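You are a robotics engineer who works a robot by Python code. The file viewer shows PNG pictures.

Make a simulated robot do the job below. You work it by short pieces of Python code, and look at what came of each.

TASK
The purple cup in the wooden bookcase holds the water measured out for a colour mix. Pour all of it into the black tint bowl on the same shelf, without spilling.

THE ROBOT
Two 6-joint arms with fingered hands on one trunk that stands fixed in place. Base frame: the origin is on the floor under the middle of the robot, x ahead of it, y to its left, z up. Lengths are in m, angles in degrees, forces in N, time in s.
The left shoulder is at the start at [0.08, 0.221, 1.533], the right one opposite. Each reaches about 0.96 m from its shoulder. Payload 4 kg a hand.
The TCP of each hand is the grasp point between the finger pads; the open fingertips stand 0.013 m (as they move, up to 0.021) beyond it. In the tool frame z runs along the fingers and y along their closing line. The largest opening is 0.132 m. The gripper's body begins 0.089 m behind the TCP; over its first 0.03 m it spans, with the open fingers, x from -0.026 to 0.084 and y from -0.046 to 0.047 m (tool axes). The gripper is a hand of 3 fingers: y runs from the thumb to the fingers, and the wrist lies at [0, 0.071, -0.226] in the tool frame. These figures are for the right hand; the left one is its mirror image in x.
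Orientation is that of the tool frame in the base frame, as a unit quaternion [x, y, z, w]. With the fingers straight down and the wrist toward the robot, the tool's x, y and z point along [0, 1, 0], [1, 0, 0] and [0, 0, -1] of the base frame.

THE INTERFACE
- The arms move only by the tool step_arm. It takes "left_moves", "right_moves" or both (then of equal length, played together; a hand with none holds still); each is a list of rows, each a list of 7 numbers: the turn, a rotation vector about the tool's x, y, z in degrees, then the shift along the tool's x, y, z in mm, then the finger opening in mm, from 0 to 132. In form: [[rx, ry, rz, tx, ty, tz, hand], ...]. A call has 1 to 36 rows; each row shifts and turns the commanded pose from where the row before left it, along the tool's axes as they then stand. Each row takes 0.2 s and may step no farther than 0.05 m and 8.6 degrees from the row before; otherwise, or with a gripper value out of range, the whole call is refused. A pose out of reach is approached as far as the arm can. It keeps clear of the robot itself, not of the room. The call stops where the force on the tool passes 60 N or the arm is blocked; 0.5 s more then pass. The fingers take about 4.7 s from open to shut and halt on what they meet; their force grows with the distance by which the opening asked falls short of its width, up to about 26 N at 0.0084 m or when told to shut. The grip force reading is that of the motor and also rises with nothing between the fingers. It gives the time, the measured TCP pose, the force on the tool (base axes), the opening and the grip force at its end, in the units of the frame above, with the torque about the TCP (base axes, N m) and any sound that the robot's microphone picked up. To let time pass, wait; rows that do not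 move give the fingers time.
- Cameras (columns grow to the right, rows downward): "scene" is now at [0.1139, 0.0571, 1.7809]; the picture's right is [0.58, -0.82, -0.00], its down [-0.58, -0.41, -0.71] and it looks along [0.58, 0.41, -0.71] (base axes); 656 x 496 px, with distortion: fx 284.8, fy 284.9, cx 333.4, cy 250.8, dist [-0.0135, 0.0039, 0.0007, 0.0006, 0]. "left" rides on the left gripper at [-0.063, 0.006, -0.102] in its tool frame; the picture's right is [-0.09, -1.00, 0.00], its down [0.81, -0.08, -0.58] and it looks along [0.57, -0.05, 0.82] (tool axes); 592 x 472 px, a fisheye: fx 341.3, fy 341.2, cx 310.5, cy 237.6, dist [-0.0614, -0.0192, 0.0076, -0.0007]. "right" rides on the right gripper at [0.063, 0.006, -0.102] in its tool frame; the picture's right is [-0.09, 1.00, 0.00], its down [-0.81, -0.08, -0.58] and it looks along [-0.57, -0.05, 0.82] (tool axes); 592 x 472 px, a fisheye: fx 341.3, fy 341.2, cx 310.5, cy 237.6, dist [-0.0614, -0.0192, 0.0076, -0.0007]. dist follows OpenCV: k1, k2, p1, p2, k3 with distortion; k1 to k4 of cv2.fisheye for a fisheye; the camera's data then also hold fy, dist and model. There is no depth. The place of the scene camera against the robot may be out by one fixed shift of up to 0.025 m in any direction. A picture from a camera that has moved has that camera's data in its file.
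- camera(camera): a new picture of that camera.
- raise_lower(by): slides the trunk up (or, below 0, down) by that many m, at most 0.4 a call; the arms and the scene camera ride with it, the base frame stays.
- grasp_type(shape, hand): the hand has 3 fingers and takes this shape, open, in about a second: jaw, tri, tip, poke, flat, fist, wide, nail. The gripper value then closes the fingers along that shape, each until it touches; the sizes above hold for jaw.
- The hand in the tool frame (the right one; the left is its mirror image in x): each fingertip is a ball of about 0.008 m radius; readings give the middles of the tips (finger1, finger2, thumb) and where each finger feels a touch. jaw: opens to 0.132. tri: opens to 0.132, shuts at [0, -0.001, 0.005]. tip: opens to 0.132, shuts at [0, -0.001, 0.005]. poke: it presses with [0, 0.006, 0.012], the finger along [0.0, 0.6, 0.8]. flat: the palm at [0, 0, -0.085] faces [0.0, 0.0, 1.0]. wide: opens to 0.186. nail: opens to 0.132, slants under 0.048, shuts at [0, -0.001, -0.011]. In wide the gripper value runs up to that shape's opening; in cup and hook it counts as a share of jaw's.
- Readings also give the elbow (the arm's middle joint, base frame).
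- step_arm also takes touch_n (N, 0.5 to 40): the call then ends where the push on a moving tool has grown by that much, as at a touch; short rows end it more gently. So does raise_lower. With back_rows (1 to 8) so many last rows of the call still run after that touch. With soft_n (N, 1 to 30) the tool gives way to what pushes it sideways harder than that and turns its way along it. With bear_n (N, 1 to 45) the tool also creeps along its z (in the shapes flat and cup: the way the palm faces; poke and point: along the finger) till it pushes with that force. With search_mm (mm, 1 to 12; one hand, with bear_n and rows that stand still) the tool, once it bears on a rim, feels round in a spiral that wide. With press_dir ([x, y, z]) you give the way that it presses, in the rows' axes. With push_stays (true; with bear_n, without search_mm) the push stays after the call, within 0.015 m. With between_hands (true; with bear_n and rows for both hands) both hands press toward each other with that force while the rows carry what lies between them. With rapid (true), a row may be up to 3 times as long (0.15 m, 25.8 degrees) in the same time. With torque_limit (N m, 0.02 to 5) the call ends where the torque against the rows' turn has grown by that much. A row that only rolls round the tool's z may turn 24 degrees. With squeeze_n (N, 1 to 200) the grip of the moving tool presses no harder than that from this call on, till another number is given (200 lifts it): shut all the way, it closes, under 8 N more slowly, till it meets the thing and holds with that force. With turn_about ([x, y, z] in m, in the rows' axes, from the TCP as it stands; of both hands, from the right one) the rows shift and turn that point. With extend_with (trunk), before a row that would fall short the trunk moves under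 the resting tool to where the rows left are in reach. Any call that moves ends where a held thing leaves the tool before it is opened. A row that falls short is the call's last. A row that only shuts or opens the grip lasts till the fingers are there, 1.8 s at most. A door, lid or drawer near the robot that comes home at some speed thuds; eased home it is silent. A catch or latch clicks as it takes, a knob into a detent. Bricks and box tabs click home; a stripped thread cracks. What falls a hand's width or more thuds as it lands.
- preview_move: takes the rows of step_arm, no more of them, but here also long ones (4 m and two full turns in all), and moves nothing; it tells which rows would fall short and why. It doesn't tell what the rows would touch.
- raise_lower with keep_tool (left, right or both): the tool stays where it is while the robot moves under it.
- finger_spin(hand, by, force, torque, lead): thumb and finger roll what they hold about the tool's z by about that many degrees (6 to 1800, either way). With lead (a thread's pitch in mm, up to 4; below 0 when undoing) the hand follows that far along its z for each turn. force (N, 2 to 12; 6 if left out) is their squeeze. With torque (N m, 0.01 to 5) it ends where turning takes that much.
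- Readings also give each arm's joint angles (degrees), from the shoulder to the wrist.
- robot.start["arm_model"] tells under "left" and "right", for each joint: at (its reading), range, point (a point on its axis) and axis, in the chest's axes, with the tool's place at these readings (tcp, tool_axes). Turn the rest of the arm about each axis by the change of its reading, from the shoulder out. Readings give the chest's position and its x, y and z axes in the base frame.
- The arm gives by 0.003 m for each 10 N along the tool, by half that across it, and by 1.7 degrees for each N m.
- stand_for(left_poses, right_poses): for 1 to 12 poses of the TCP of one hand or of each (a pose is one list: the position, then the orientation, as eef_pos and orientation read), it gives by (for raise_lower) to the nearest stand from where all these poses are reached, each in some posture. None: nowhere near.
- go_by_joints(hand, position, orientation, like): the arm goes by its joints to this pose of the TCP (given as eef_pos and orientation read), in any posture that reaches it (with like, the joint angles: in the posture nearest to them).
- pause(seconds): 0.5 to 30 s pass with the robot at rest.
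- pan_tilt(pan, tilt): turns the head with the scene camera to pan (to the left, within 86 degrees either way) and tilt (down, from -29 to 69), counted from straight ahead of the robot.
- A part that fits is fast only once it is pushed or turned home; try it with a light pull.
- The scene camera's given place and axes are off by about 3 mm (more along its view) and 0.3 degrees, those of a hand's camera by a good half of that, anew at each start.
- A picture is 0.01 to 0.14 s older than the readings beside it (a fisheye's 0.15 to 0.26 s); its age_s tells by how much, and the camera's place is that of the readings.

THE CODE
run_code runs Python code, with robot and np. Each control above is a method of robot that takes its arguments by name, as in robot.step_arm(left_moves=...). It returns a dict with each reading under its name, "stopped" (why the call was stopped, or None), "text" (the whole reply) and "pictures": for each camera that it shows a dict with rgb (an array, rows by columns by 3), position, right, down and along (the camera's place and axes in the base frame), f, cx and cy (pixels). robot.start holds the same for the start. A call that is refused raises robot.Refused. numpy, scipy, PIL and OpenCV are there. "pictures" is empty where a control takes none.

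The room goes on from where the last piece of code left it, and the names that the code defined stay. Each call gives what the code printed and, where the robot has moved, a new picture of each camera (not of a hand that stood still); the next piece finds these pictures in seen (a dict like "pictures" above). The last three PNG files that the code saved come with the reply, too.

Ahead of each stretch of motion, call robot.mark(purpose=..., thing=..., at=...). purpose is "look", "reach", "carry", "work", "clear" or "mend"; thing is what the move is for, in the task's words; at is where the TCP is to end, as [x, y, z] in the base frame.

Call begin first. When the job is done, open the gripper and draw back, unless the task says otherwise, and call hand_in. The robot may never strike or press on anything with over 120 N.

Request:
begin()

```text
The code runs in /workdir/runs/start0.
time_s: 0.0
left_eef_pos: [0.3637, 0.2211, 0.802]
left_orientation: [0.707, 0.707, 0.0, 0.0]
left_ft_force: [0.6, -0.3, 0.0]
left_wrist_torque: [0.04, 0.01, 0.0]
left_width: 0.1319
left_finger_force: 0.0
left_shape: jaw
left_fingertips: [[-0.0116, 0.0741, 0.0053], [0.0124, 0.0732, 0.0044], [-0.0005, -0.075, 0.004]]
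left_joint angles: [0.0, -0.6, 0.0, 74.9, 0.0, -114.2, 0.0]
left_elbow: [0.1139, 0.2189, 1.1606]
right_eef_pos: [0.3635, -0.221, 0.8022]
right_orientation: [0.707, 0.707, -0.001, -0.001]
right_ft_force: [0.1, -0.9, 0.9]
right_wrist_torque: [0.05, -0.02, 0.01]
right_width: 0.132
right_finger_force: 0.2
right_shape: jaw
right_fingertips: [[0.0123, 0.0737, 0.0051], [-0.012, 0.0739, 0.0047], [0.0004, -0.0751, 0.0042]]
right_joint angles: [0.0, -0.7, 0.0, 75.0, 0.0, -114.3, 0.0]
right_elbow: [0.1137, -0.2205, 1.1558]
trunk travel left (down, up): [-0.785, 0.055]
chest position: [0.0027, -0.0002, 1.532]
chest axes: [[1.0, 0.0, -0.0016], [0.0, 1.0, 0.0], [0.0016, 0.0, 1.0]]
head pan, tilt: [35.2, 44.9]
at 0 s; pictures: scene, right, left
```

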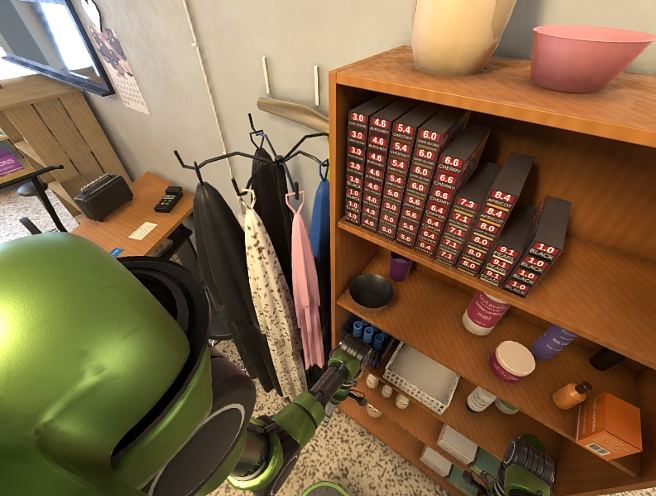

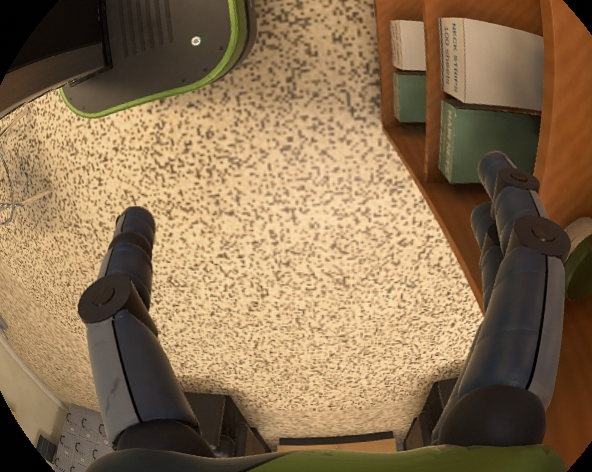

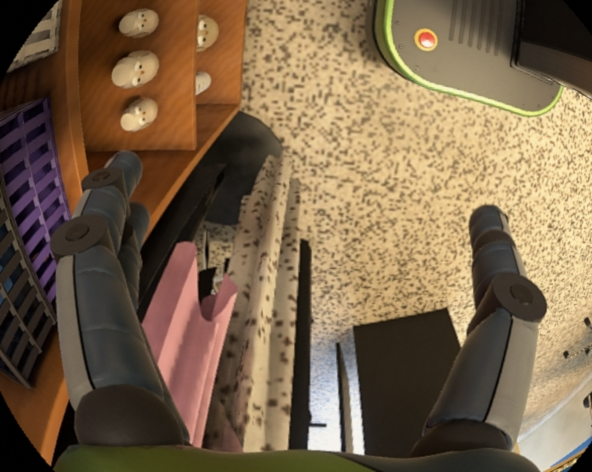

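```python
import numpy as np, cv2, json
from PIL import Image
s=robot.start
print(s.keys())
print(s['arm_model'])
for k,p in s['pictures'].items():
    print(k,{a:b for a,b in p.items() if a!='rgb'})
im=s['pictures']['scene']['rgb']
Image.fromarray(im[200:400,300:560]).resize((1300,1000),Image.LANCZOS).save('a.png')
Image.fromarray(im).resize((1312,992),Image.LANCZOS).save('b.png')
```

```text
dict_keys(['stopped', 'text', 'time_s', 'left_eef_pos', 'left_orientation', 'left_ft_force', 'left_wrist_torque', 'left_width', 'left_finger_force', 'left_shape', 'left_fingertips', 'left_joint angles', 'left_elbow', 'right_eef_pos', 'right_orientation', 'right_ft_force', 'right_wrist_torque', 'right_width', 'right_finger_force', 'right_shape', 'right_fingertips', 'right_joint angles', 'right_elbow', 'trunk travel left (down, up)', 'chest position', 'chest axes', 'head pan, tilt', 'pictures', 'arm_model'])
{'left': {'at': [0.0, -0.6, 0.0, 74.88, 0.0, -114.24, 0.0], 'range': [[-107.0, 107.0], [-66.0, 124.0], [0.0, 0.0], [2.0, 147.0], [-164.0, 164.0], [-115.0, 115.0], [-172.0, 172.0]], 'point': [[0.0773, 0.2208, 0.1039], [0.0775, 0.2208, 0.0003], [0.0765, 0.2208, -0.1122], [0.1122, 0.2208, -0.375], [0.2073, 0.2208, -0.4411], [0.4313, 0.2208, -0.5037], [0.3864, 0.2208, -0.5574]], 'axis': [[-0.0016, 0.0, 1.0], [0.0, -1.0, 0.0], [0.0, 0.0, 0.0], [0.0, -1.0, 0.0], [-0.9631, 0.0, 0.2693], [0.0, -1.0, -0.0001], [0.641, -0.0001, 0.7675]], 'slides': [False, False, False, False, False, False, False], 'tcp': [0.3611, 0.2208, -0.7295], 'tool_axes': [[0.0, 1.0, 0.0001], [1.0, 0.0, 0.0023], [0.0023, 0.0001, -1.0]]}, 'right': {'at': [0.0, -0.65, 0.0, 75.0, 0.0, -114.3, 0.0], 'range': [[-107.0, 107.0], [-66.0, 124.0], [0.0, 0.0], [2.0, 147.0], [-164.0, 164.0], [-115.0, 115.0], [-172.0, 172.0]], 'point':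 [[0.0773, -0.2209, 0.1039], [0.0775, -0.2209, 0.0003], [0.0764, -0.2209, -0.1122], [0.1118, -0.2209, -0.3751], [0.207, -0.2209, -0.441], [0.4311, -0.2208, -0.5034], [0.3862, -0.2208, -0.5571]], 'axis': [[0.0016, 0.0, -1.0], [0.0, -1.0, 0.0], [0.0, 0.0, 0.0], [0.0, -1.0, 0.0], [0.9633, 0.0, -0.2683], [0.0, -1.0, 0.0], [-0.641, 0.0, -0.7675]], 'slides': [False, False, False, False, False, False, False], 'tcp': [0.3609, -0.2209, -0.7292], 'tool_axes': [[0.0, 1.0, -0.0001], [1.0, 0.0, 0.0023], [0.0023, -0.0001, -1.0]]}}
scene {'position': array([0.1139, 0.0571, 1.7809]), 'right': array([ 0.5759, -0.8175, -0.0009]), 'down': array([-0.5781, -0.4065, -0.7075]), 'along': array([ 0.578 ,  0.408 , -0.7067]), 'f': 284.8, 'cx': 333.4, 'cy': 250.8, 'fy': 284.9, 'dist': array([-0.0135,  0.0039,  0.0007,  0.0006,  0.    ]), 'model': 'radial', 'age_s': 0.039}
right {'position': array([ 0.3697, -0.1587,  0.9032]), 'right': array([ 0.9957, -0.0928, -0.001 ]), 'down': array([-0.0753, -0.8144,  0.5755]), 'along': array([-0.0542, -0.5729, -0.8179]), 'f': 341.3, 'cx': 310.5, 'cy': 237.6, 'fy': 341.2, 'dist': array([-0.0614, -0.0192,  0.0076, -0.0007]), 'model': 'fisheye', 'age_s': 0.232}
left {'position': array([0.3695, 0.1577, 0.9019]), 'right': array([-9.957e-01, -9.300e-02,  2.000e-04]), 'down': array([-0.076 ,  0.814 ,  0.5759]), 'along': array([-0.0537,  0.5734, -0.8175]), 'f': 341.3, 'cx': 310.5, 'cy': 237.6, 'fy': 341.2, 'dist': array([-0.0614, -0.0192,  0.0076, -0.0007]), 'model': 'fisheye', 'age_s': 0.187}
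at 0 s; pictures: a.png, b.png
```

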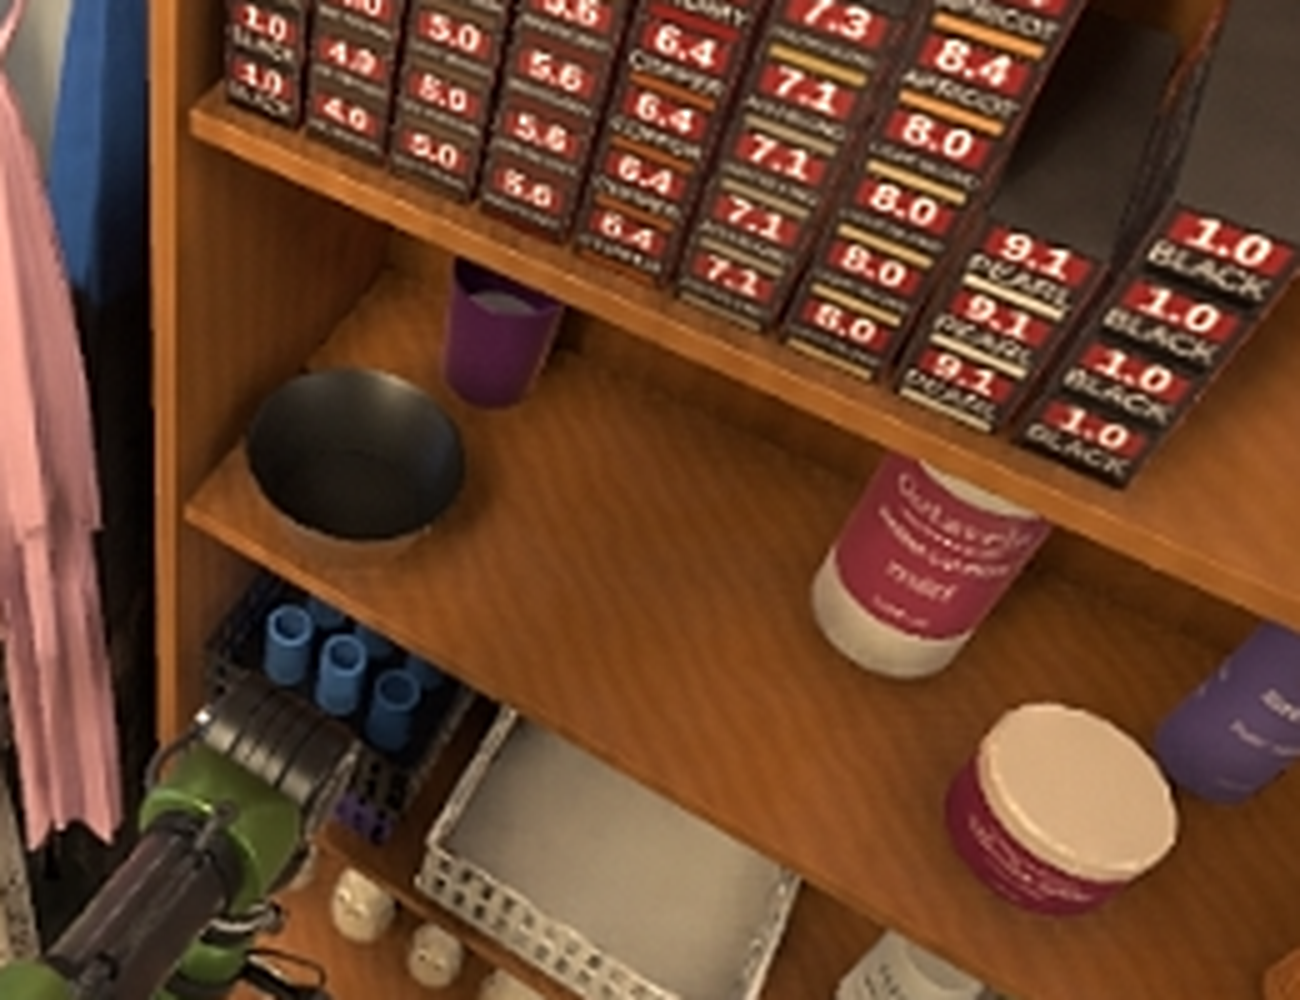

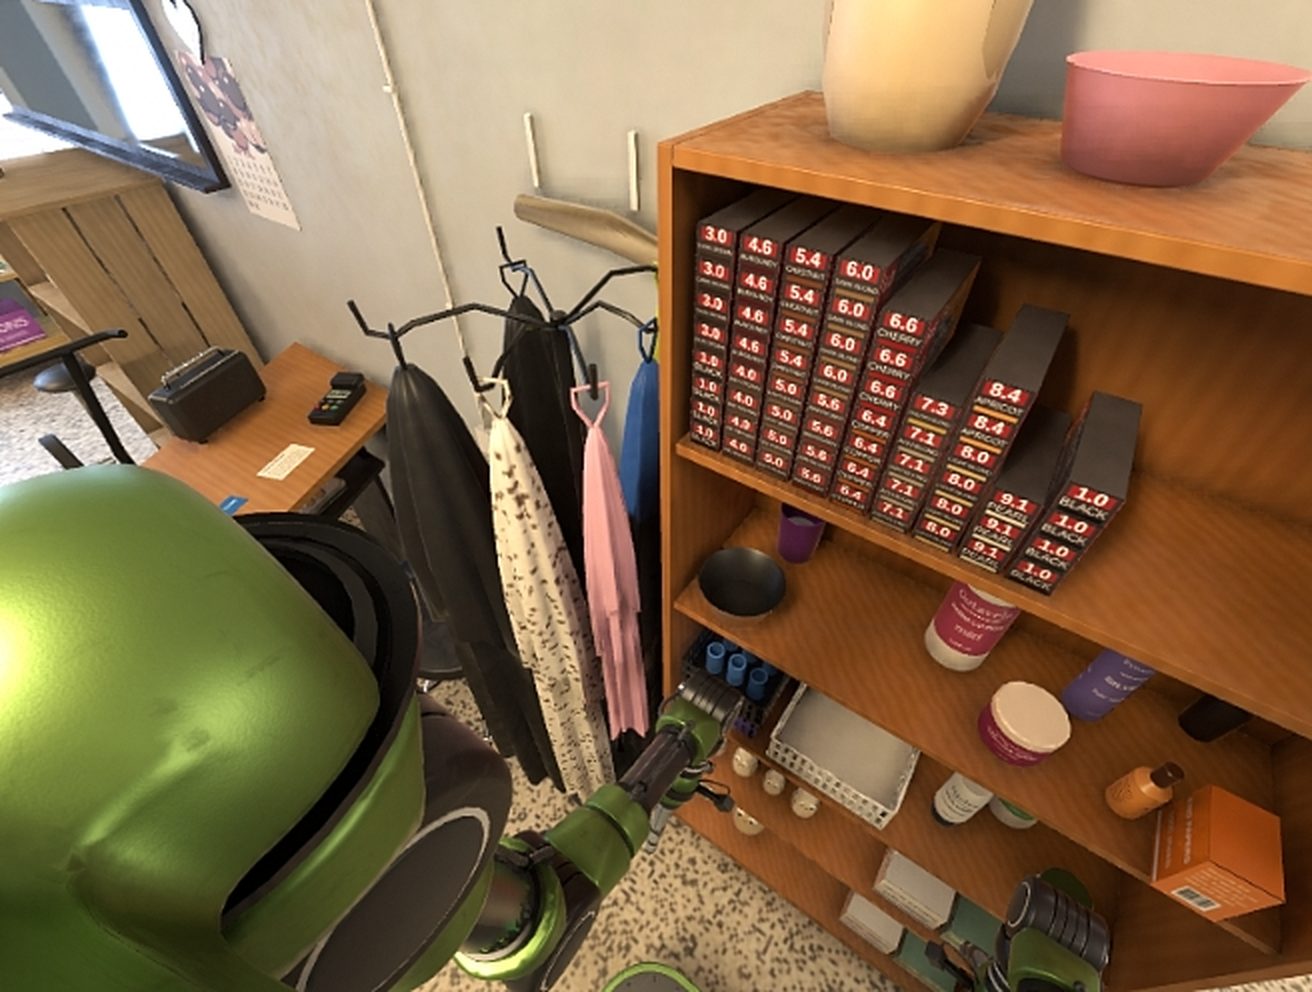

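```python
from scipy.spatial.transform import Rotation as R
np.set_printoptions(precision=4,suppress=True,linewidth=150)
def Km(p): return np.array([[p['f'],0,p['cx']],[0,p.get('fy',p['f']),p['cy']],[0,0,1.]])
def Rm(p):
    M=np.array([p['right'],p['down'],p['along']]).T
    u,_,v=np.linalg.svd(M); return u@v
def ray(p,u,v):
    pt=np.array([[[u,v]]],float)
    if p['model']=='fisheye': n=cv2.fisheye.undistortPoints(pt,Km(p),np.array(p['dist'],float))
    else: n=cv2.undistortPoints(pt,Km(p),np.array(p['dist'],float))
    d=Rm(p)@np.array([n[0,0,0],n[0,0,1],1]); return np.array(p['position'],float),d/np.linalg.norm(d)
def proj(p,X):
    X=np.atleast_2d(np.array(X,float)); c=(X-p['position'])@Rm(p)
    if p['model']=='fisheye':
        r=np.hypot(c[:,0],c[:,1]); th=np.arctan2(r,c[:,2]); k=p['dist']
        td=th*(1+k[0]*th**2+k[1]*th**4+k[2]*th**6+k[3]*th**8)
        return np.c_[p['f']*td*c[:,0]/r+p['cx'],p['fy']*td*c[:,1]/r+p['cy']]
    o,_=cv2.projectPoints(c,np.zeros(3),np.zeros(3),Km(p),np.array(p['dist'],float)); return o[:,0]
def hit(p,u,v,ax,val):
    o,d=ray(p,u,v); return o+d*(val-o[ax])/d[ax]
def tri(*obs):
    A=np.zeros((3,3));b=np.zeros(3);rs=[ray(*o) for o in obs]
    for o,d in rs:
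        M=np.eye(3)-np.outer(d,d);A+=M;b+=M@o
    X=np.linalg.solve(A,b); return X,[round(float(np.linalg.norm(np.cross(X-o,d))),4) for o,d in rs]
def crop(p,x0,y0,x1,y1,sc,name,pts=None,gain=1.0,grid=10):
    im=p['rgb'][y0:y1,x0:x1].astype(float)
    im=(255*(im/255)**(1/gain)).astype(np.uint8)
    im=cv2.resize(im,None,fx=sc,fy=sc,interpolation=cv2.INTER_CUBIC)
    im=np.ascontiguousarray(im)
    for x in range((x0//grid+1)*grid,x1,grid):
        X=int((x-x0+.5)*sc);cv2.line(im,(X,0),(X,8),(255,255,0),1)
        if x%(2*grid)==0: cv2.putText(im,str(x),(X-12,20),0,.4,(255,255,0),1)
    for y in range((y0//grid+1)*grid,y1,grid):
        Y=int((y-y0+.5)*sc);cv2.line(im,(0,Y),(8,Y),(255,255,0),1)
        if y%(2*grid)==0: cv2.putText(im,str(y),(10,Y+4),0,.4,(255,255,0),1)
    if pts is not None:
        for u,v in pts: 
            if np.isfinite(u) and abs(u)<5000 and abs(v)<5000: cv2.circle(im,(int((u-x0+.5)*sc),int((v-y0+.5)*sc)),1,(0,255,0),-1)
    Image.fromarray(im).save(name)
S0=s['pictures']['scene'];L0=s['pictures']['left'];R0=s['pictures']['right']
# front edge direction of the shelves
for z,pts in [(1.0,[(337.5,302.5),(410,347),(480,390),(577,445)]),(1.3,[(338.5,222.5),(450,271),(560,320),(650,358)])]:
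    print([hit(S0,u,v,2,z) for u,v in pts])
# floor corner in hand cams
print(hit(L0,241,110,2,0),hit(L0,247,5,2,0),hit(R0,383,128,2,0),hit(R0,375,5,2,0))
crop(L0,0,0,300,240,4,'a.png',gain=1.3)
crop(S0,320,320,480,460,8,'b.png',gain=1.3)
```

```text
[array([0.564 , 0.3586, 1.    ]), array([0.5577, 0.0987, 1.    ]), array([ 0.5525, -0.1013,  1.    ]), array([ 0.5572, -0.3198,  1.    ])]
[array([0.6019, 0.3848, 1.3   ]), array([0.6049, 0.0851, 1.3   ]), array([ 0.6046, -0.1316,  1.3   ]), array([ 0.6091, -0.2695,  1.3   ])]
[0.5378 0.3854 0.    ] [0.5398 0.0803 0.    ] [ 0.5447 -0.4396  0.    ] [ 0.5421 -0.0805  0.    ]
at 0 s; pictures: a.png, b.png
```

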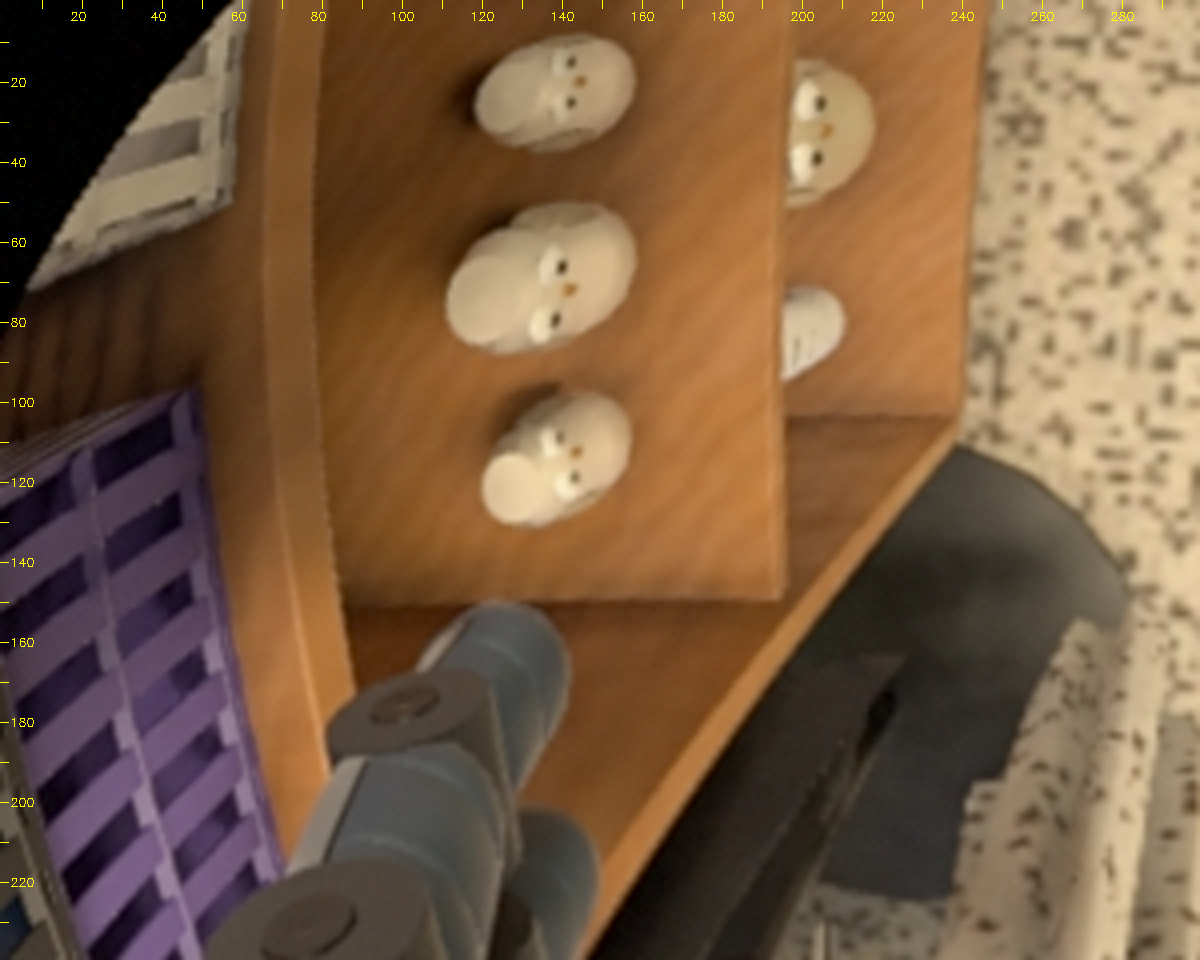

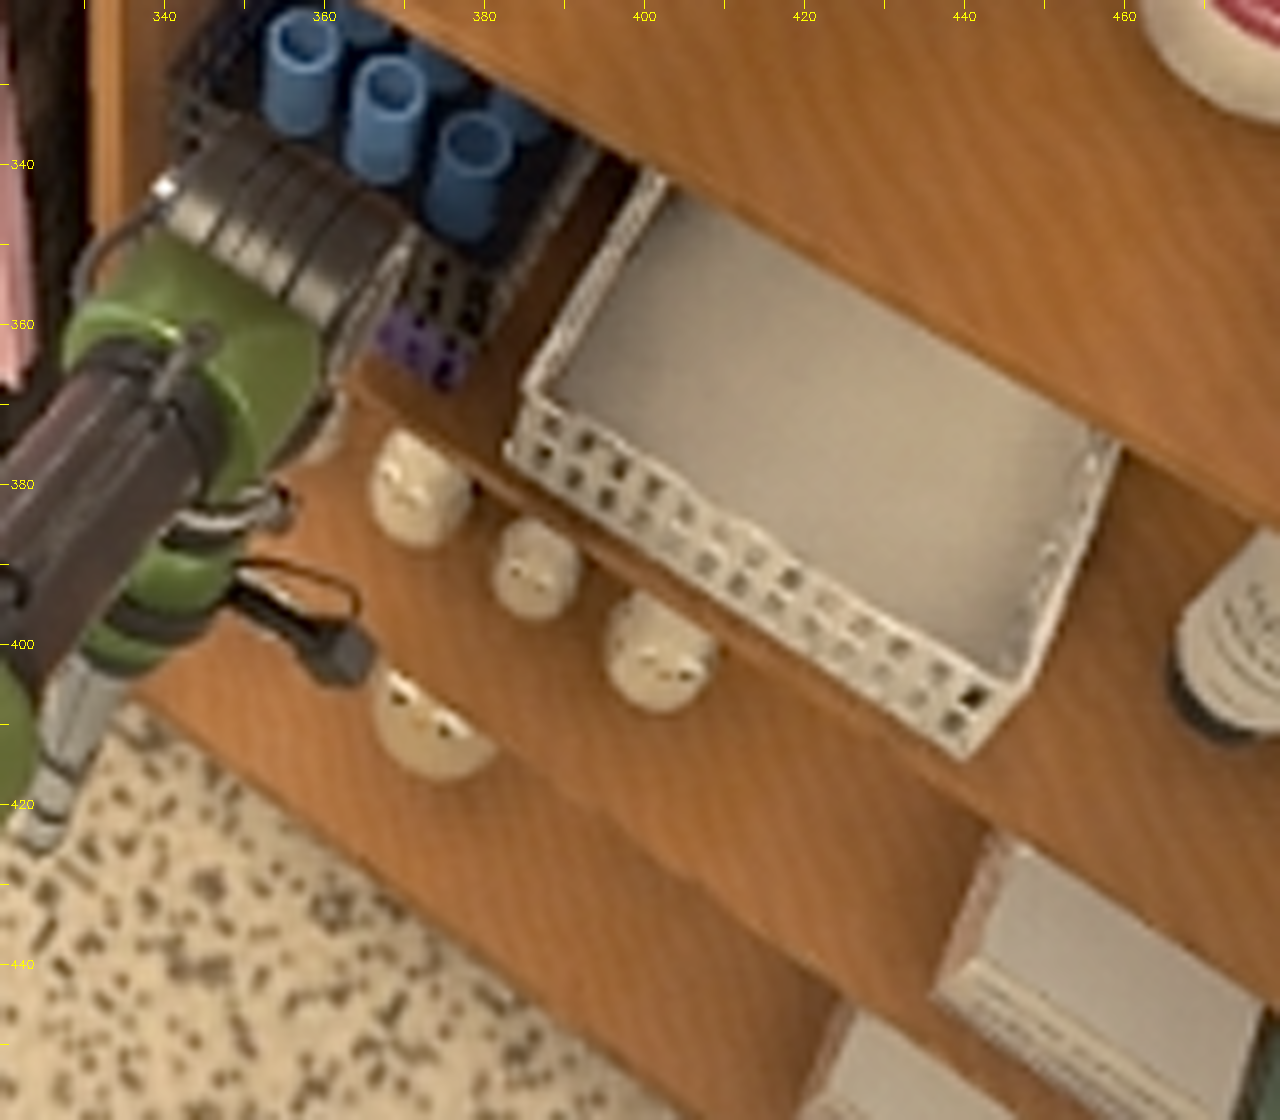

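```python
print('owls',tri((L0,141.5,72),(S0,369.5,380.5)),tri((L0,144,20),(S0,385,391.3)),tri((L0,206,32),(S0,372,409)))
for xf in (0.52,0.53,0.54):
    print(xf,[hit(S0,u,v,0,xf) for u,v in [(337.5,302.5),(338.5,222.5),(338.5,227),(336,72),(336,83)]])
    print('   L',[hit(L0,u,v,0,xf) for u,v in [(238,103),(193,149),(80,180)]])
    z=hit(S0,337.5,302.5,0,xf)[2]
    print('   cup',hit(S0,398,274,2,z),'bowl',hit(S0,371,290.5,2,z+.055),hit(S0,349.5,290,2,z+.055),hit(S0,393,292,2,z+.055),'back',hit(S0,378,253,2,z),'bottle',hit(S0,477,322,2,z),'jar',hit(S0,509,365,2,z))
crop(S0,320,220,440,330,10,'a.png',gain=1.5)
```

```text
owls (array([0.6339, 0.2157, 0.3992]), [0.001, 0.001]) (array([0.6145, 0.1285, 0.4397]), [0.0043, 0.0043]) (array([0.5823, 0.1569, 0.2231]), [0.0046, 0.0046])
0.52 [array([0.52  , 0.3291, 1.0764]), array([0.52  , 0.3299, 1.3807]), array([0.52  , 0.3297, 1.3678]), array([0.52  , 0.3386, 1.6696]), array([0.52  , 0.3385, 1.6547])]
   L [array([0.52  , 0.3338, 0.1363]), array([0.52  , 0.3263, 0.4665]), array([0.52  , 0.2463, 0.7279])]
   cup [0.7236 0.2317 1.0764] bowl [0.5764 0.2534 1.1314] [0.5428 0.3042 1.1314] [0.6075 0.2    1.1314] back [0.7704 0.3309 1.0764] bottle [ 0.691  -0.0282  1.0764] jar [ 0.6125 -0.1289  1.0764]
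0.53 [array([0.53  , 0.3358, 1.059 ]), array([0.53  , 0.3366, 1.3708]), array([0.53  , 0.3364, 1.3576]), array([0.53  , 0.3456, 1.6668]), array([0.53  , 0.3455, 1.6516])]
   L [array([0.53  , 0.3456, 0.0855]), array([0.53  , 0.3375, 0.4376]), array([0.53  , 0.2522, 0.7163])]
   cup [0.7386 0.2359 1.059 ] bowl [0.5887 0.2586 1.114 ] [0.5543 0.3108 1.114 ] [0.6207 0.2039 1.114 ] back [0.7866 0.3376 1.059 ] bottle [ 0.7052 -0.0303  1.059 ] jar [ 0.6248 -0.1334  1.059 ]
0.54 [array([0.54  , 0.3425, 1.0417]), array([0.54  , 0.3433, 1.361 ]), array([0.54  , 0.3431, 1.3475]), array([0.54  , 0.3525, 1.6641]), array([0.54  , 0.3524, 1.6484])]
   L [array([0.54  , 0.3573, 0.0346]), array([0.54  , 0.3487, 0.4087]), array([0.54  , 0.2581, 0.7048])]
   cup [0.7536 0.2402 1.0417] bowl [0.6011 0.2639 1.0967] [0.5658 0.3174 1.0967] [0.6339 0.2077 1.0967] back [0.8027 0.3444 1.0417] bottle [ 0.7194 -0.0324  1.0417] jar [ 0.637  -0.138   1.0417]
at 0 s; pictures: a.png
```

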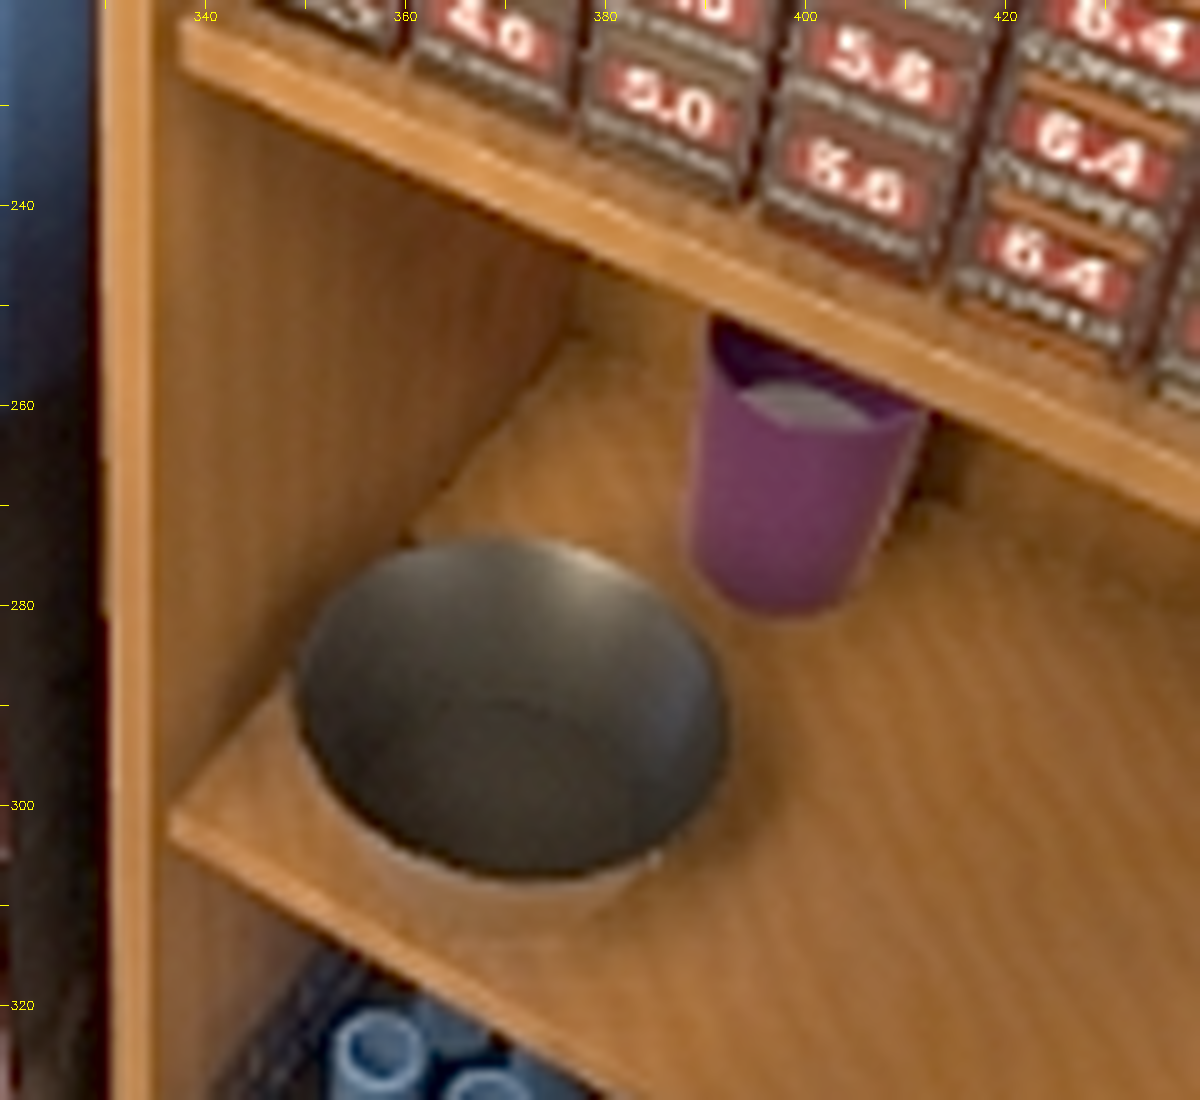

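```python
from scipy.optimize import least_squares
AM=s['arm_model']['right']
def fk(q,chest):
    Rr=np.eye(3);t=np.zeros(3);pts=[]
    for i in range(7):
        p=np.array(AM['point'][i]);a=np.array(AM['axis'][i])
        pts.append(Rr@p+t+chest)
        if np.linalg.norm(a)<.5: continue
        Ri=R.from_rotvec(a/np.linalg.norm(a)*np.radians(q[i]-AM['at'][i])).as_matrix()
        t=t+Rr@(p-Ri@p);Rr=Rr@Ri
    return Rr@np.array(AM['tcp'])+t+chest, Rr@np.array(AM['tool_axes']).T, np.array(pts)
idx=[0,1,3,4,5,6]
lo=np.array(AM['range'])[idx,0];hi=np.array(AM['range'])[idx,1]
def ik(P,Rt,q0,chest):
    def f(x):
        q=np.zeros(7);q[idx]=x;p,r,_=fk(q,chest)
        return np.r_[(p-P),0.2*R.from_matrix(r@Rt.T).as_rotvec()]
    o=least_squares(f,np.clip(np.array(q0,float)[idx],lo+.01,hi-.01),bounds=(lo,hi),gtol=1e-12)
    q=np.zeros(7);q[idx]=o.x;return q,np.linalg.norm(o.fun)
def Rg(az,p):
    az,p=np.radians([az,p]);z=np.array([np.cos(az)*np.cos(p),np.sin(az)*np.cos(p),-np.sin(p)]);y=np.array([np.sin(az),-np.cos(az),0]);return np.c_[np.cross(y,z),y,z]
def tiltR(daz,t):
    d=np.array([np.cos(np.radians(daz)),np.sin(np.radians(daz)),0]);return R.from_rotvec(np.cross([0,0,1],d)*np.radians(t)).as_matrix()
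for dz in (-0.15,-0.25,-0.32):
    ch=np.array([0.0027,0,1.532+dz]);print(dz)
    for q0 in ([-30,20,0,75,-40,-60,-60],[-30,20,0,75,40,-60,60],[-30,20,0,75,140,60,-60]):
        q,e=ik(np.array([.745,.238,1.11]),Rg(28,22),q0,ch);print(' grasp',q.round(),round(e,4),fk(q,ch)[2][[3,5]].round(2).tolist())
    q,e=ik(np.array([.745,.238,1.11]),Rg(28,22),[-30,20,0,75,-40,-60,60],ch)
    q1,e=ik(np.array([.46,.08,1.2]),Rg(28,22),q,ch);print(' pre',q1.round(),round(e,4),fk(q1,ch)[2][[3,5]].round(2).tolist())
    for t in (0,30,60,90,120):
        q,e=ik(np.array([.61,.21,1.17]),tiltR(105,t)@Rg(28,22),q,ch);print('  pour',t,q.round(),round(e,4),fk(q,ch)[2][[3,5]].round(2).tolist())
```

```text
-0.15
 grasp [-30.  38.   0.  73.  49. -54.  57.] 0.0 [[0.31, -0.09, 1.11], [0.59, 0.08, 1.19]]
 grasp [-30.  38.   0.  73.  49. -54.  57.] 0.0 [[0.31, -0.09, 1.11], [0.59, 0.08, 1.19]]
 grasp [-44.  38.   0.  64. 164.  23. -69.] 0.1147 [[0.27, -0.04, 1.11], [0.51, 0.2, 1.15]]
 pre [-32.   3.   0. 146.  37. -82.  86.] 0.0 [[0.13, -0.19, 1.01], [0.31, -0.08, 1.28]]
  pour 0 [-36.  24.   0. 108.  36. -67.  77.] 0.0 [[0.23, -0.11, 1.05], [0.46, 0.05, 1.25]]
  pour 30 [-42.  31.   0. 106.  13. -88.  71.] 0.0 [[0.25, -0.07, 1.08], [0.44, 0.11, 1.3]]
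  pour 60 [ -49.   36.    0.   98.  -11. -101.   58.] 0.0 [[0.25, -0.03, 1.1], [0.42, 0.18, 1.31]]
  pour 90 [ -55.   39.    0.   86.  -36. -106.   43.] 0.0 [[0.23, -0.0, 1.12], [0.41, 0.24, 1.29]]
  pour 120 [ -58.   40.    0.   74.  -61. -105.   31.] 0.0 [[0.22, 0.01, 1.12], [0.39, 0.29, 1.23]]
-0.25
 grasp [-30.  44.   0.  80.  44. -63.  68.] 0.0 [[0.33, -0.08, 1.04], [0.59, 0.08, 1.19]]
 grasp [-30.  44.   0.  80.  44. -63.  68.] 0.0 [[0.33, -0.08, 1.04], [0.59, 0.08, 1.19]]
 grasp [-46.  43.   0.  73. 164.  38. -71.] 0.1225 [[0.28, -0.02, 1.04], [0.51, 0.21, 1.15]]
 pre [ -31.   24.    0.  147.   39. -101.  100.] 0.009 [[0.24, -0.12, 0.96], [0.32, -0.08, 1.29]]
  pour 0 [-36.  34.   0. 112.  34. -78.  86.] 0.0 [[0.28, -0.08, 0.99], [0.46, 0.05, 1.25]]
  pour 30 [ -42.   42.    0.  107.   14. -100.   74.] 0.0 [[0.29, -0.04, 1.03], [0.44, 0.11, 1.3]]
  pour 60 [ -49.   47.    0.   98.  -12. -112.   55.] 0.0 [[0.28, 0.01, 1.05], [0.42, 0.18, 1.31]]
  pour 90 [ -55.   48.    0.   88.  -39. -114.   36.] 0.0 [[0.26, 0.03, 1.06], [0.41, 0.24, 1.29]]
  pour 120 [ -58.   47.    0.   79.  -64. -111.   20.] 0.0 [[0.24, 0.03, 1.06], [0.39, 0.29, 1.23]]
-0.32
 grasp [-30.  50.   0.  81.  41. -69.  73.] 0.0 [[0.35, -0.06, 1.0], [0.59, 0.08, 1.19]]
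 grasp [-30.  50.   0.  81.  41. -69.  73.] 0.0 [[0.35, -0.06, 1.0], [0.59, 0.08, 1.19]]
 grasp [-46.  49.   0.  75. 164.  48. -72.] 0.1266 [[0.29, 0.0, 0.99], [0.5, 0.22, 1.16]]
 pre [ -32.   38.    0.  147.   40. -111.  108.] 0.0005 [[0.3, -0.08, 0.94], [0.31, -0.08, 1.29]]
  pour 0 [-36.  43.   0. 112.  33. -85.  90.] 0.0 [[0.31, -0.06, 0.96], [0.46, 0.05, 1.25]]
  pour 30 [ -42.   51.    0.  105.   14. -107.   75.] 0.0 [[0.31, -0.01, 1.0], [0.44, 0.11, 1.3]]
  pour 60 [ -49.   54.    0.   97.  -13. -115.   54.] 0.0102 [[0.29, 0.03, 1.02], [0.42, 0.18, 1.3]]
  pour 90 [ -55.   54.    0.   88.  -42. -115.   32.] 0.0146 [[0.27, 0.05, 1.02], [0.4, 0.24, 1.27]]
  pour 120 [ -58.   53.    0.   80.  -67. -114.   13.] 0.0 [[0.25, 0.05, 1.02], [0.39, 0.29, 1.23]]
at 0 s; pictures: none, as the robot has not moved
```

```python
robot.mark(purpose="reach",thing="purple cup",at=[0.3635,-0.221,0.602])
r=robot.raise_lower(by=-0.2)
print(r['text'])
```

```text
time_s: 3.1
left_eef_pos: [0.3631, 0.2212, 0.6023]
left_orientation: [0.707, 0.707, 0.0, 0.0]
left_ft_force: [0.3, 0.7, 0.0]
left_wrist_torque: [0.0, 0.0, 0.01]
left_width: 0.1319
left_finger_force: 0.1
left_shape: jaw
left_fingertips: [[-0.0116, 0.0741, 0.0053], [0.0124, 0.0732, 0.0044], [-0.0005, -0.075, 0.004]]
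left_joint angles: [0.1, -0.6, 0.0, 74.9, 0.0, -114.4, -0.1]
left_elbow: [0.1125, 0.2228, 0.9563]
right_eef_pos: [0.3647, -0.2192, 0.6025]
right_orientation: [0.707, 0.707, -0.001, -0.001]
right_ft_force: [0.3, -0.3, -0.1]
right_wrist_torque: [-0.02, 0.0, -0.03]
right_width: 0.132
right_finger_force: 0.1
right_shape: jaw
right_fingertips: [[0.0123, 0.0737, 0.0051], [-0.012, 0.0739, 0.0047], [0.0004, -0.0751, 0.0042]]
right_joint angles: [0.0, -0.6, 0.0, 75.0, 0.0, -114.4, 0.0]
right_elbow: [0.1147, -0.2177, 0.956]
trunk travel left (down, up): [-0.585, 0.255]
chest position: [0.0022, -0.0007, 1.3321]
chest axes: [[1.0, 0.0, -0.0016], [0.0, 1.0, 0.0], [0.0016, 0.0, 1.0]]
head pan, tilt: [35.2, 44.9]
at 3 s; pictures: scene, right, left
```

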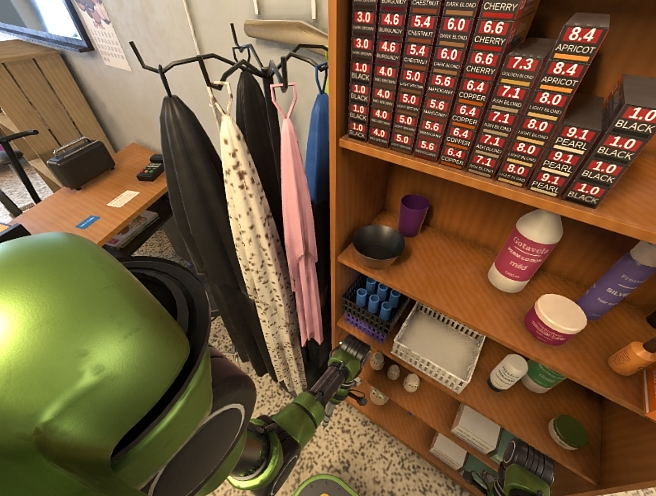

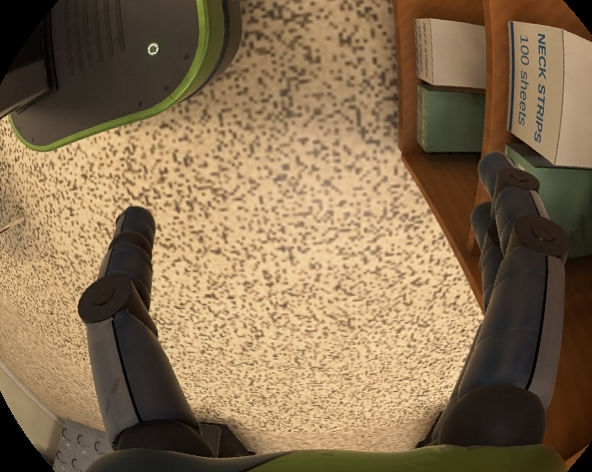

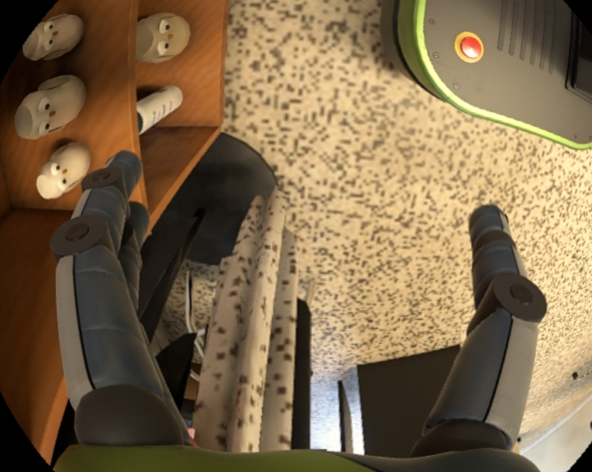

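```python
S1=seen['scene'];L1=seen['left'];R1=seen['right']
print({a:b for a,b in S1.items() if a!='rgb'})
crop(S1,325,180,445,280,10,'a.png',gain=1.5)
crop(S1,140,10,380,180,5,'b.png',gain=1.2)
crop(S0,140,90,380,260,5,'c.png',gain=1.2)
```

```text
{'position': array([0.1135, 0.0571, 1.5809]), 'right': array([ 0.5759, -0.8175, -0.0009]), 'down': array([-0.5781, -0.4065, -0.7075]), 'along': array([ 0.578 ,  0.408 , -0.7067]), 'f': 284.8, 'cx': 333.4, 'cy': 250.8, 'fy': 284.9, 'dist': array([-0.0135,  0.0039,  0.0007,  0.0006,  0.    ]), 'model': 'radial', 'age_s': 0.031}
at 3 s; pictures: a.png, b.png, c.png
```

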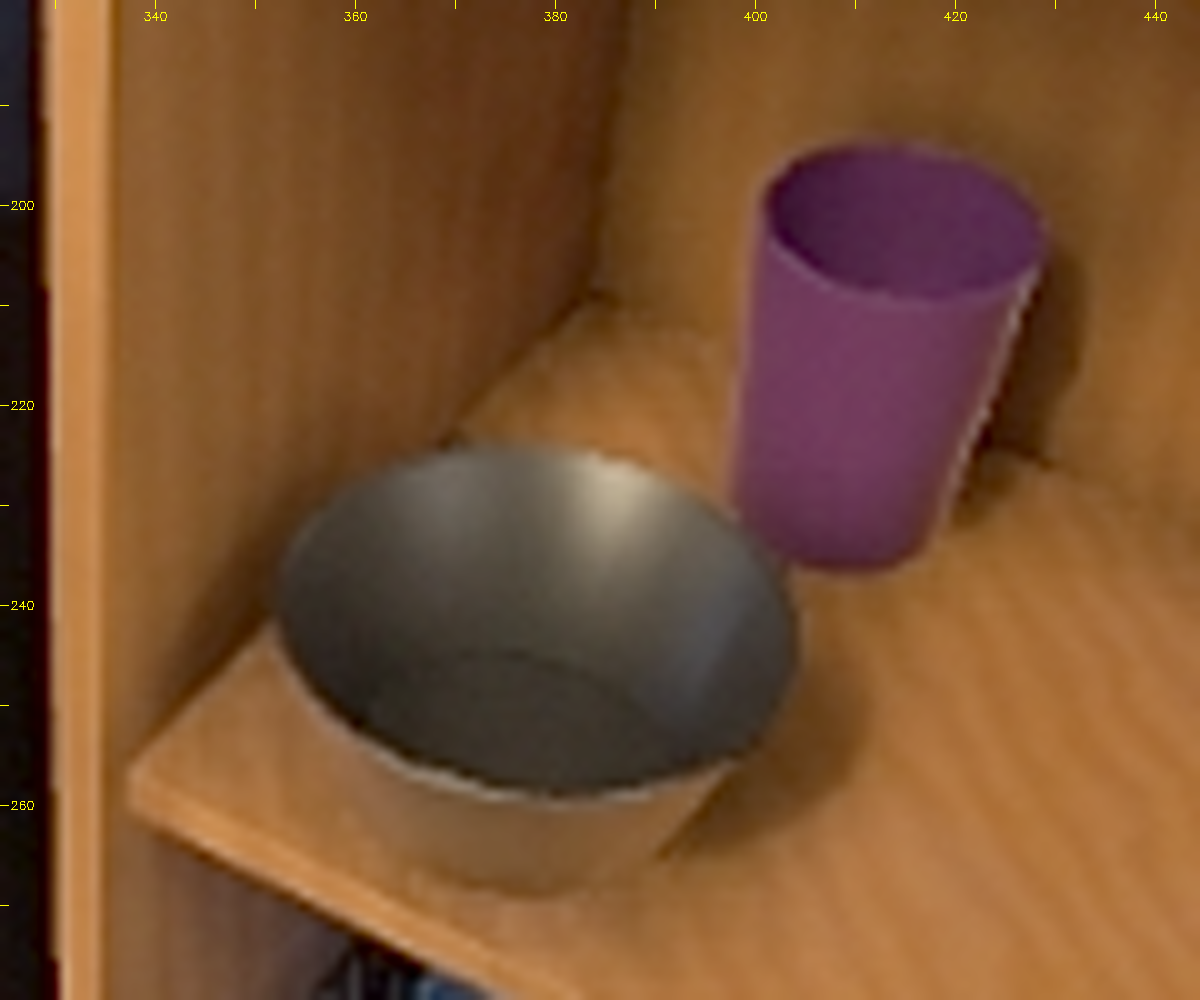

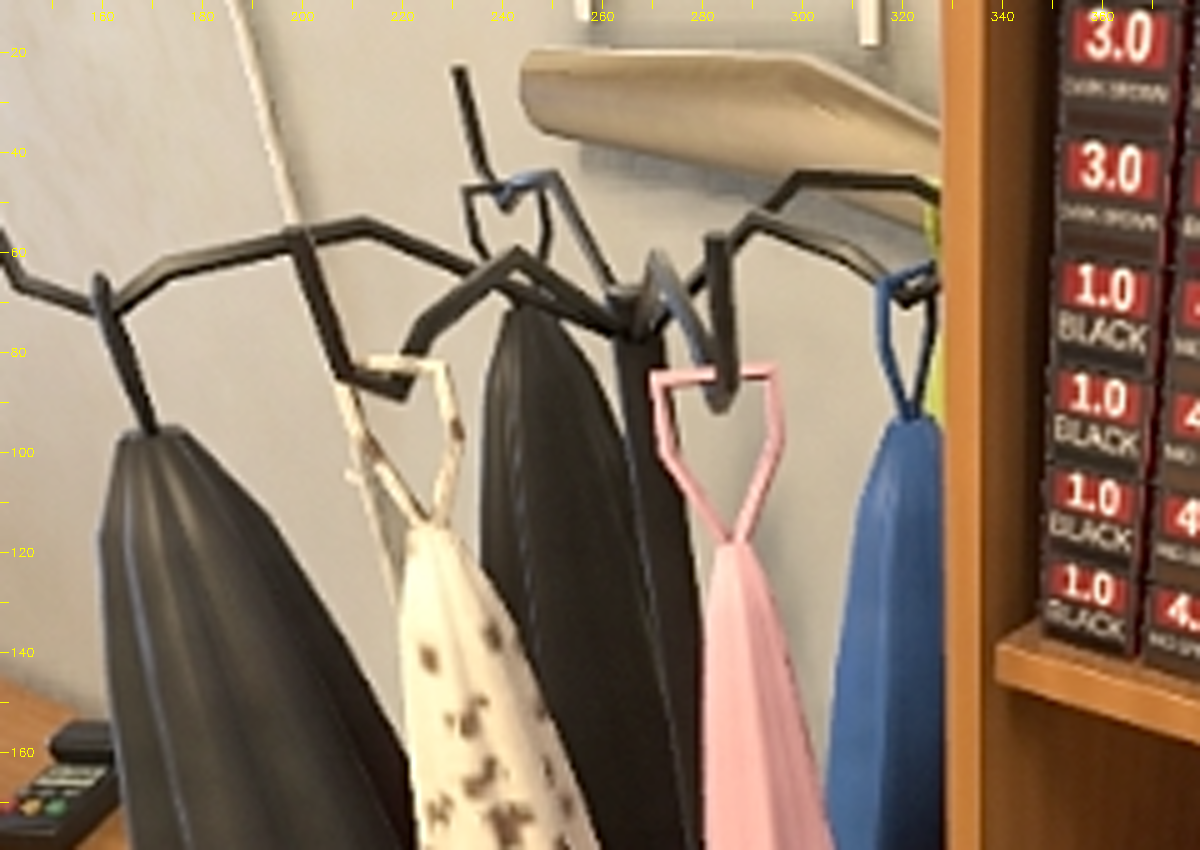

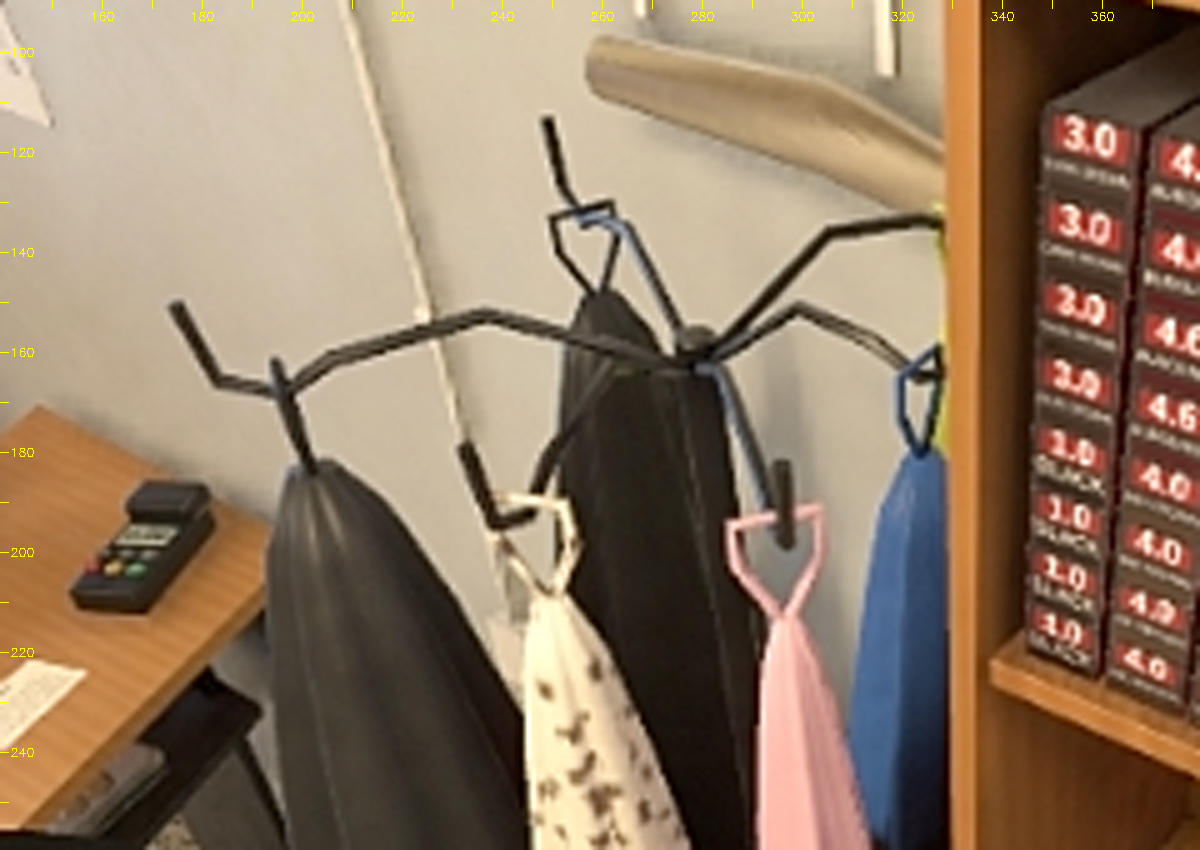

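```python
def px(pts,x0,y0,sc): return np.array(pts,float)/sc+[x0-.5,y0-.5]
print('shelf corner',tri((S0,*px([(168,818)],320,220,10)[0]),(S1,*px([(130,772)],325,180,10)[0])))
print('back corner',tri((S0,*px([(570,333)],320,220,10)[0]),(S1,*px([(595,293)],325,180,10)[0])))
print('upper top',tri((S0,*px([(991,662)],140,90,5)[0]),(S1,*px([(997,648)],140,10,5)[0])))
print('upper bot',tri((S0,*px([(991,688)],140,90,5)[0]),(S1,*px([(997,683)],140,10,5)[0])))
print('pink hook',tri((S0,*px([(782,464)],140,90,5)[0]),(S1,*px([(716,236)],140,10,5)[0])))
print('pink top',tri((S0,*px([(784,616)],140,90,5)[0]),(S1,*px([(735,541)],140,10,5)[0])))
print('white hook',tri((S0,*px([(466,445)],140,90,5)[0]),(S1,*px([(298,230)],140,10,5)[0])))
def circ(c,r,n=120):
    a=np.linspace(0,2*np.pi,n);return np.array(c)+r*np.c_[np.cos(a),np.sin(a),0*a]
def fitc(obs,x0):
    def f(x):
        o=[]
        for p,pts in obs:
            P=proj(p,circ(x[:3],x[3],360)).astype(np.float32)
            o+=[cv2.pointPolygonTest(P.reshape(-1,1,2),(float(u),float(v)),True) for u,v in pts]
        return np.array(o)
    o=least_squares(f,x0,diff_step=1e-3,jac='3-point');return o.x,np.abs(o.fun).max()
b0=px([(294,690),(330,610),(400,555),(490,537),(590,557),(680,625),(730,730),(700,815),(620,868),(520,882),(420,860),(335,790)],320,220,10)
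b1=px([(275,595),(310,515),(400,460),(510,442),(620,458),(730,520),(800,640),(765,735),(670,785),(560,797),(430,768),(320,692)],325,180,10)
print('bowl',fitc([(S0,b0),(S1,b1)],[.595,.26,1.1,.064]))
c0=px([(706,335),(722,378),(770,412),(830,429),(890,425)],320,220,10)
c1=px([(760,200),(790,160),(860,140),(940,148),(1015,185),(1046,240),(1010,288),(930,302),(850,289),(785,250)],325,180,10)
print('cup rim',fitc([(S0,c0),(S1,c1)],[.745,.238,1.14,.035]))
d0=px([(688,555),(715,595),(775,618),(830,610),(862,585)],320,220,10)
d1=px([(731,505),(790,565),(850,575),(905,562),(935,530)],325,180,10)
print('cup base',fitc([(S0,d0),(S1,d1)],[.745,.238,1.05,.028]))
print('jar lid',tri((S0,515.3,357.7),(S1,561,312.5)))
print('owl',tri((L0,141.5,72),(L1,47.5,113)))
crop(S1,470,180,656,380,5,'a.png',gain=1.3)
```

```text
shelf corner (array([0.5411, 0.3468, 1.0433]), [0.0008, 0.0008])
back corner (array([0.8081, 0.3512, 1.034 ]), [0.0013, 0.0013])
upper top (array([0.5502, 0.3525, 1.3516]), [0.0, 0.0])
upper bot (array([0.5451, 0.3488, 1.3409]), [0.0, 0.0])
pink hook (array([0.4572, 0.3858, 1.4938]), [0.0001, 0.0001])
pink top (array([0.4744, 0.4095, 1.4013]), [0.0008, 0.0008])
white hook (array([0.3992, 0.4956, 1.4929]), [0.0003, 0.0003])
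bowl (array([0.6008, 0.2649, 1.1   , 0.0641]), np.float64(0.7918165336645365))
cup rim (array([0.7535, 0.243 , 1.1377, 0.0373]), np.float64(0.1634857205269909))
cup base (array([0.7545, 0.2434, 1.0355, 0.03  ]), np.float64(0.31722318622490536))
jar lid (array([ 0.6234, -0.131 ,  1.101 ]), [0.0001, 0.0001])
owl (array([0.5901, 0.2049, 0.4824]), [0.0003, 0.0003])
at 3 s; pictures: a.png
```

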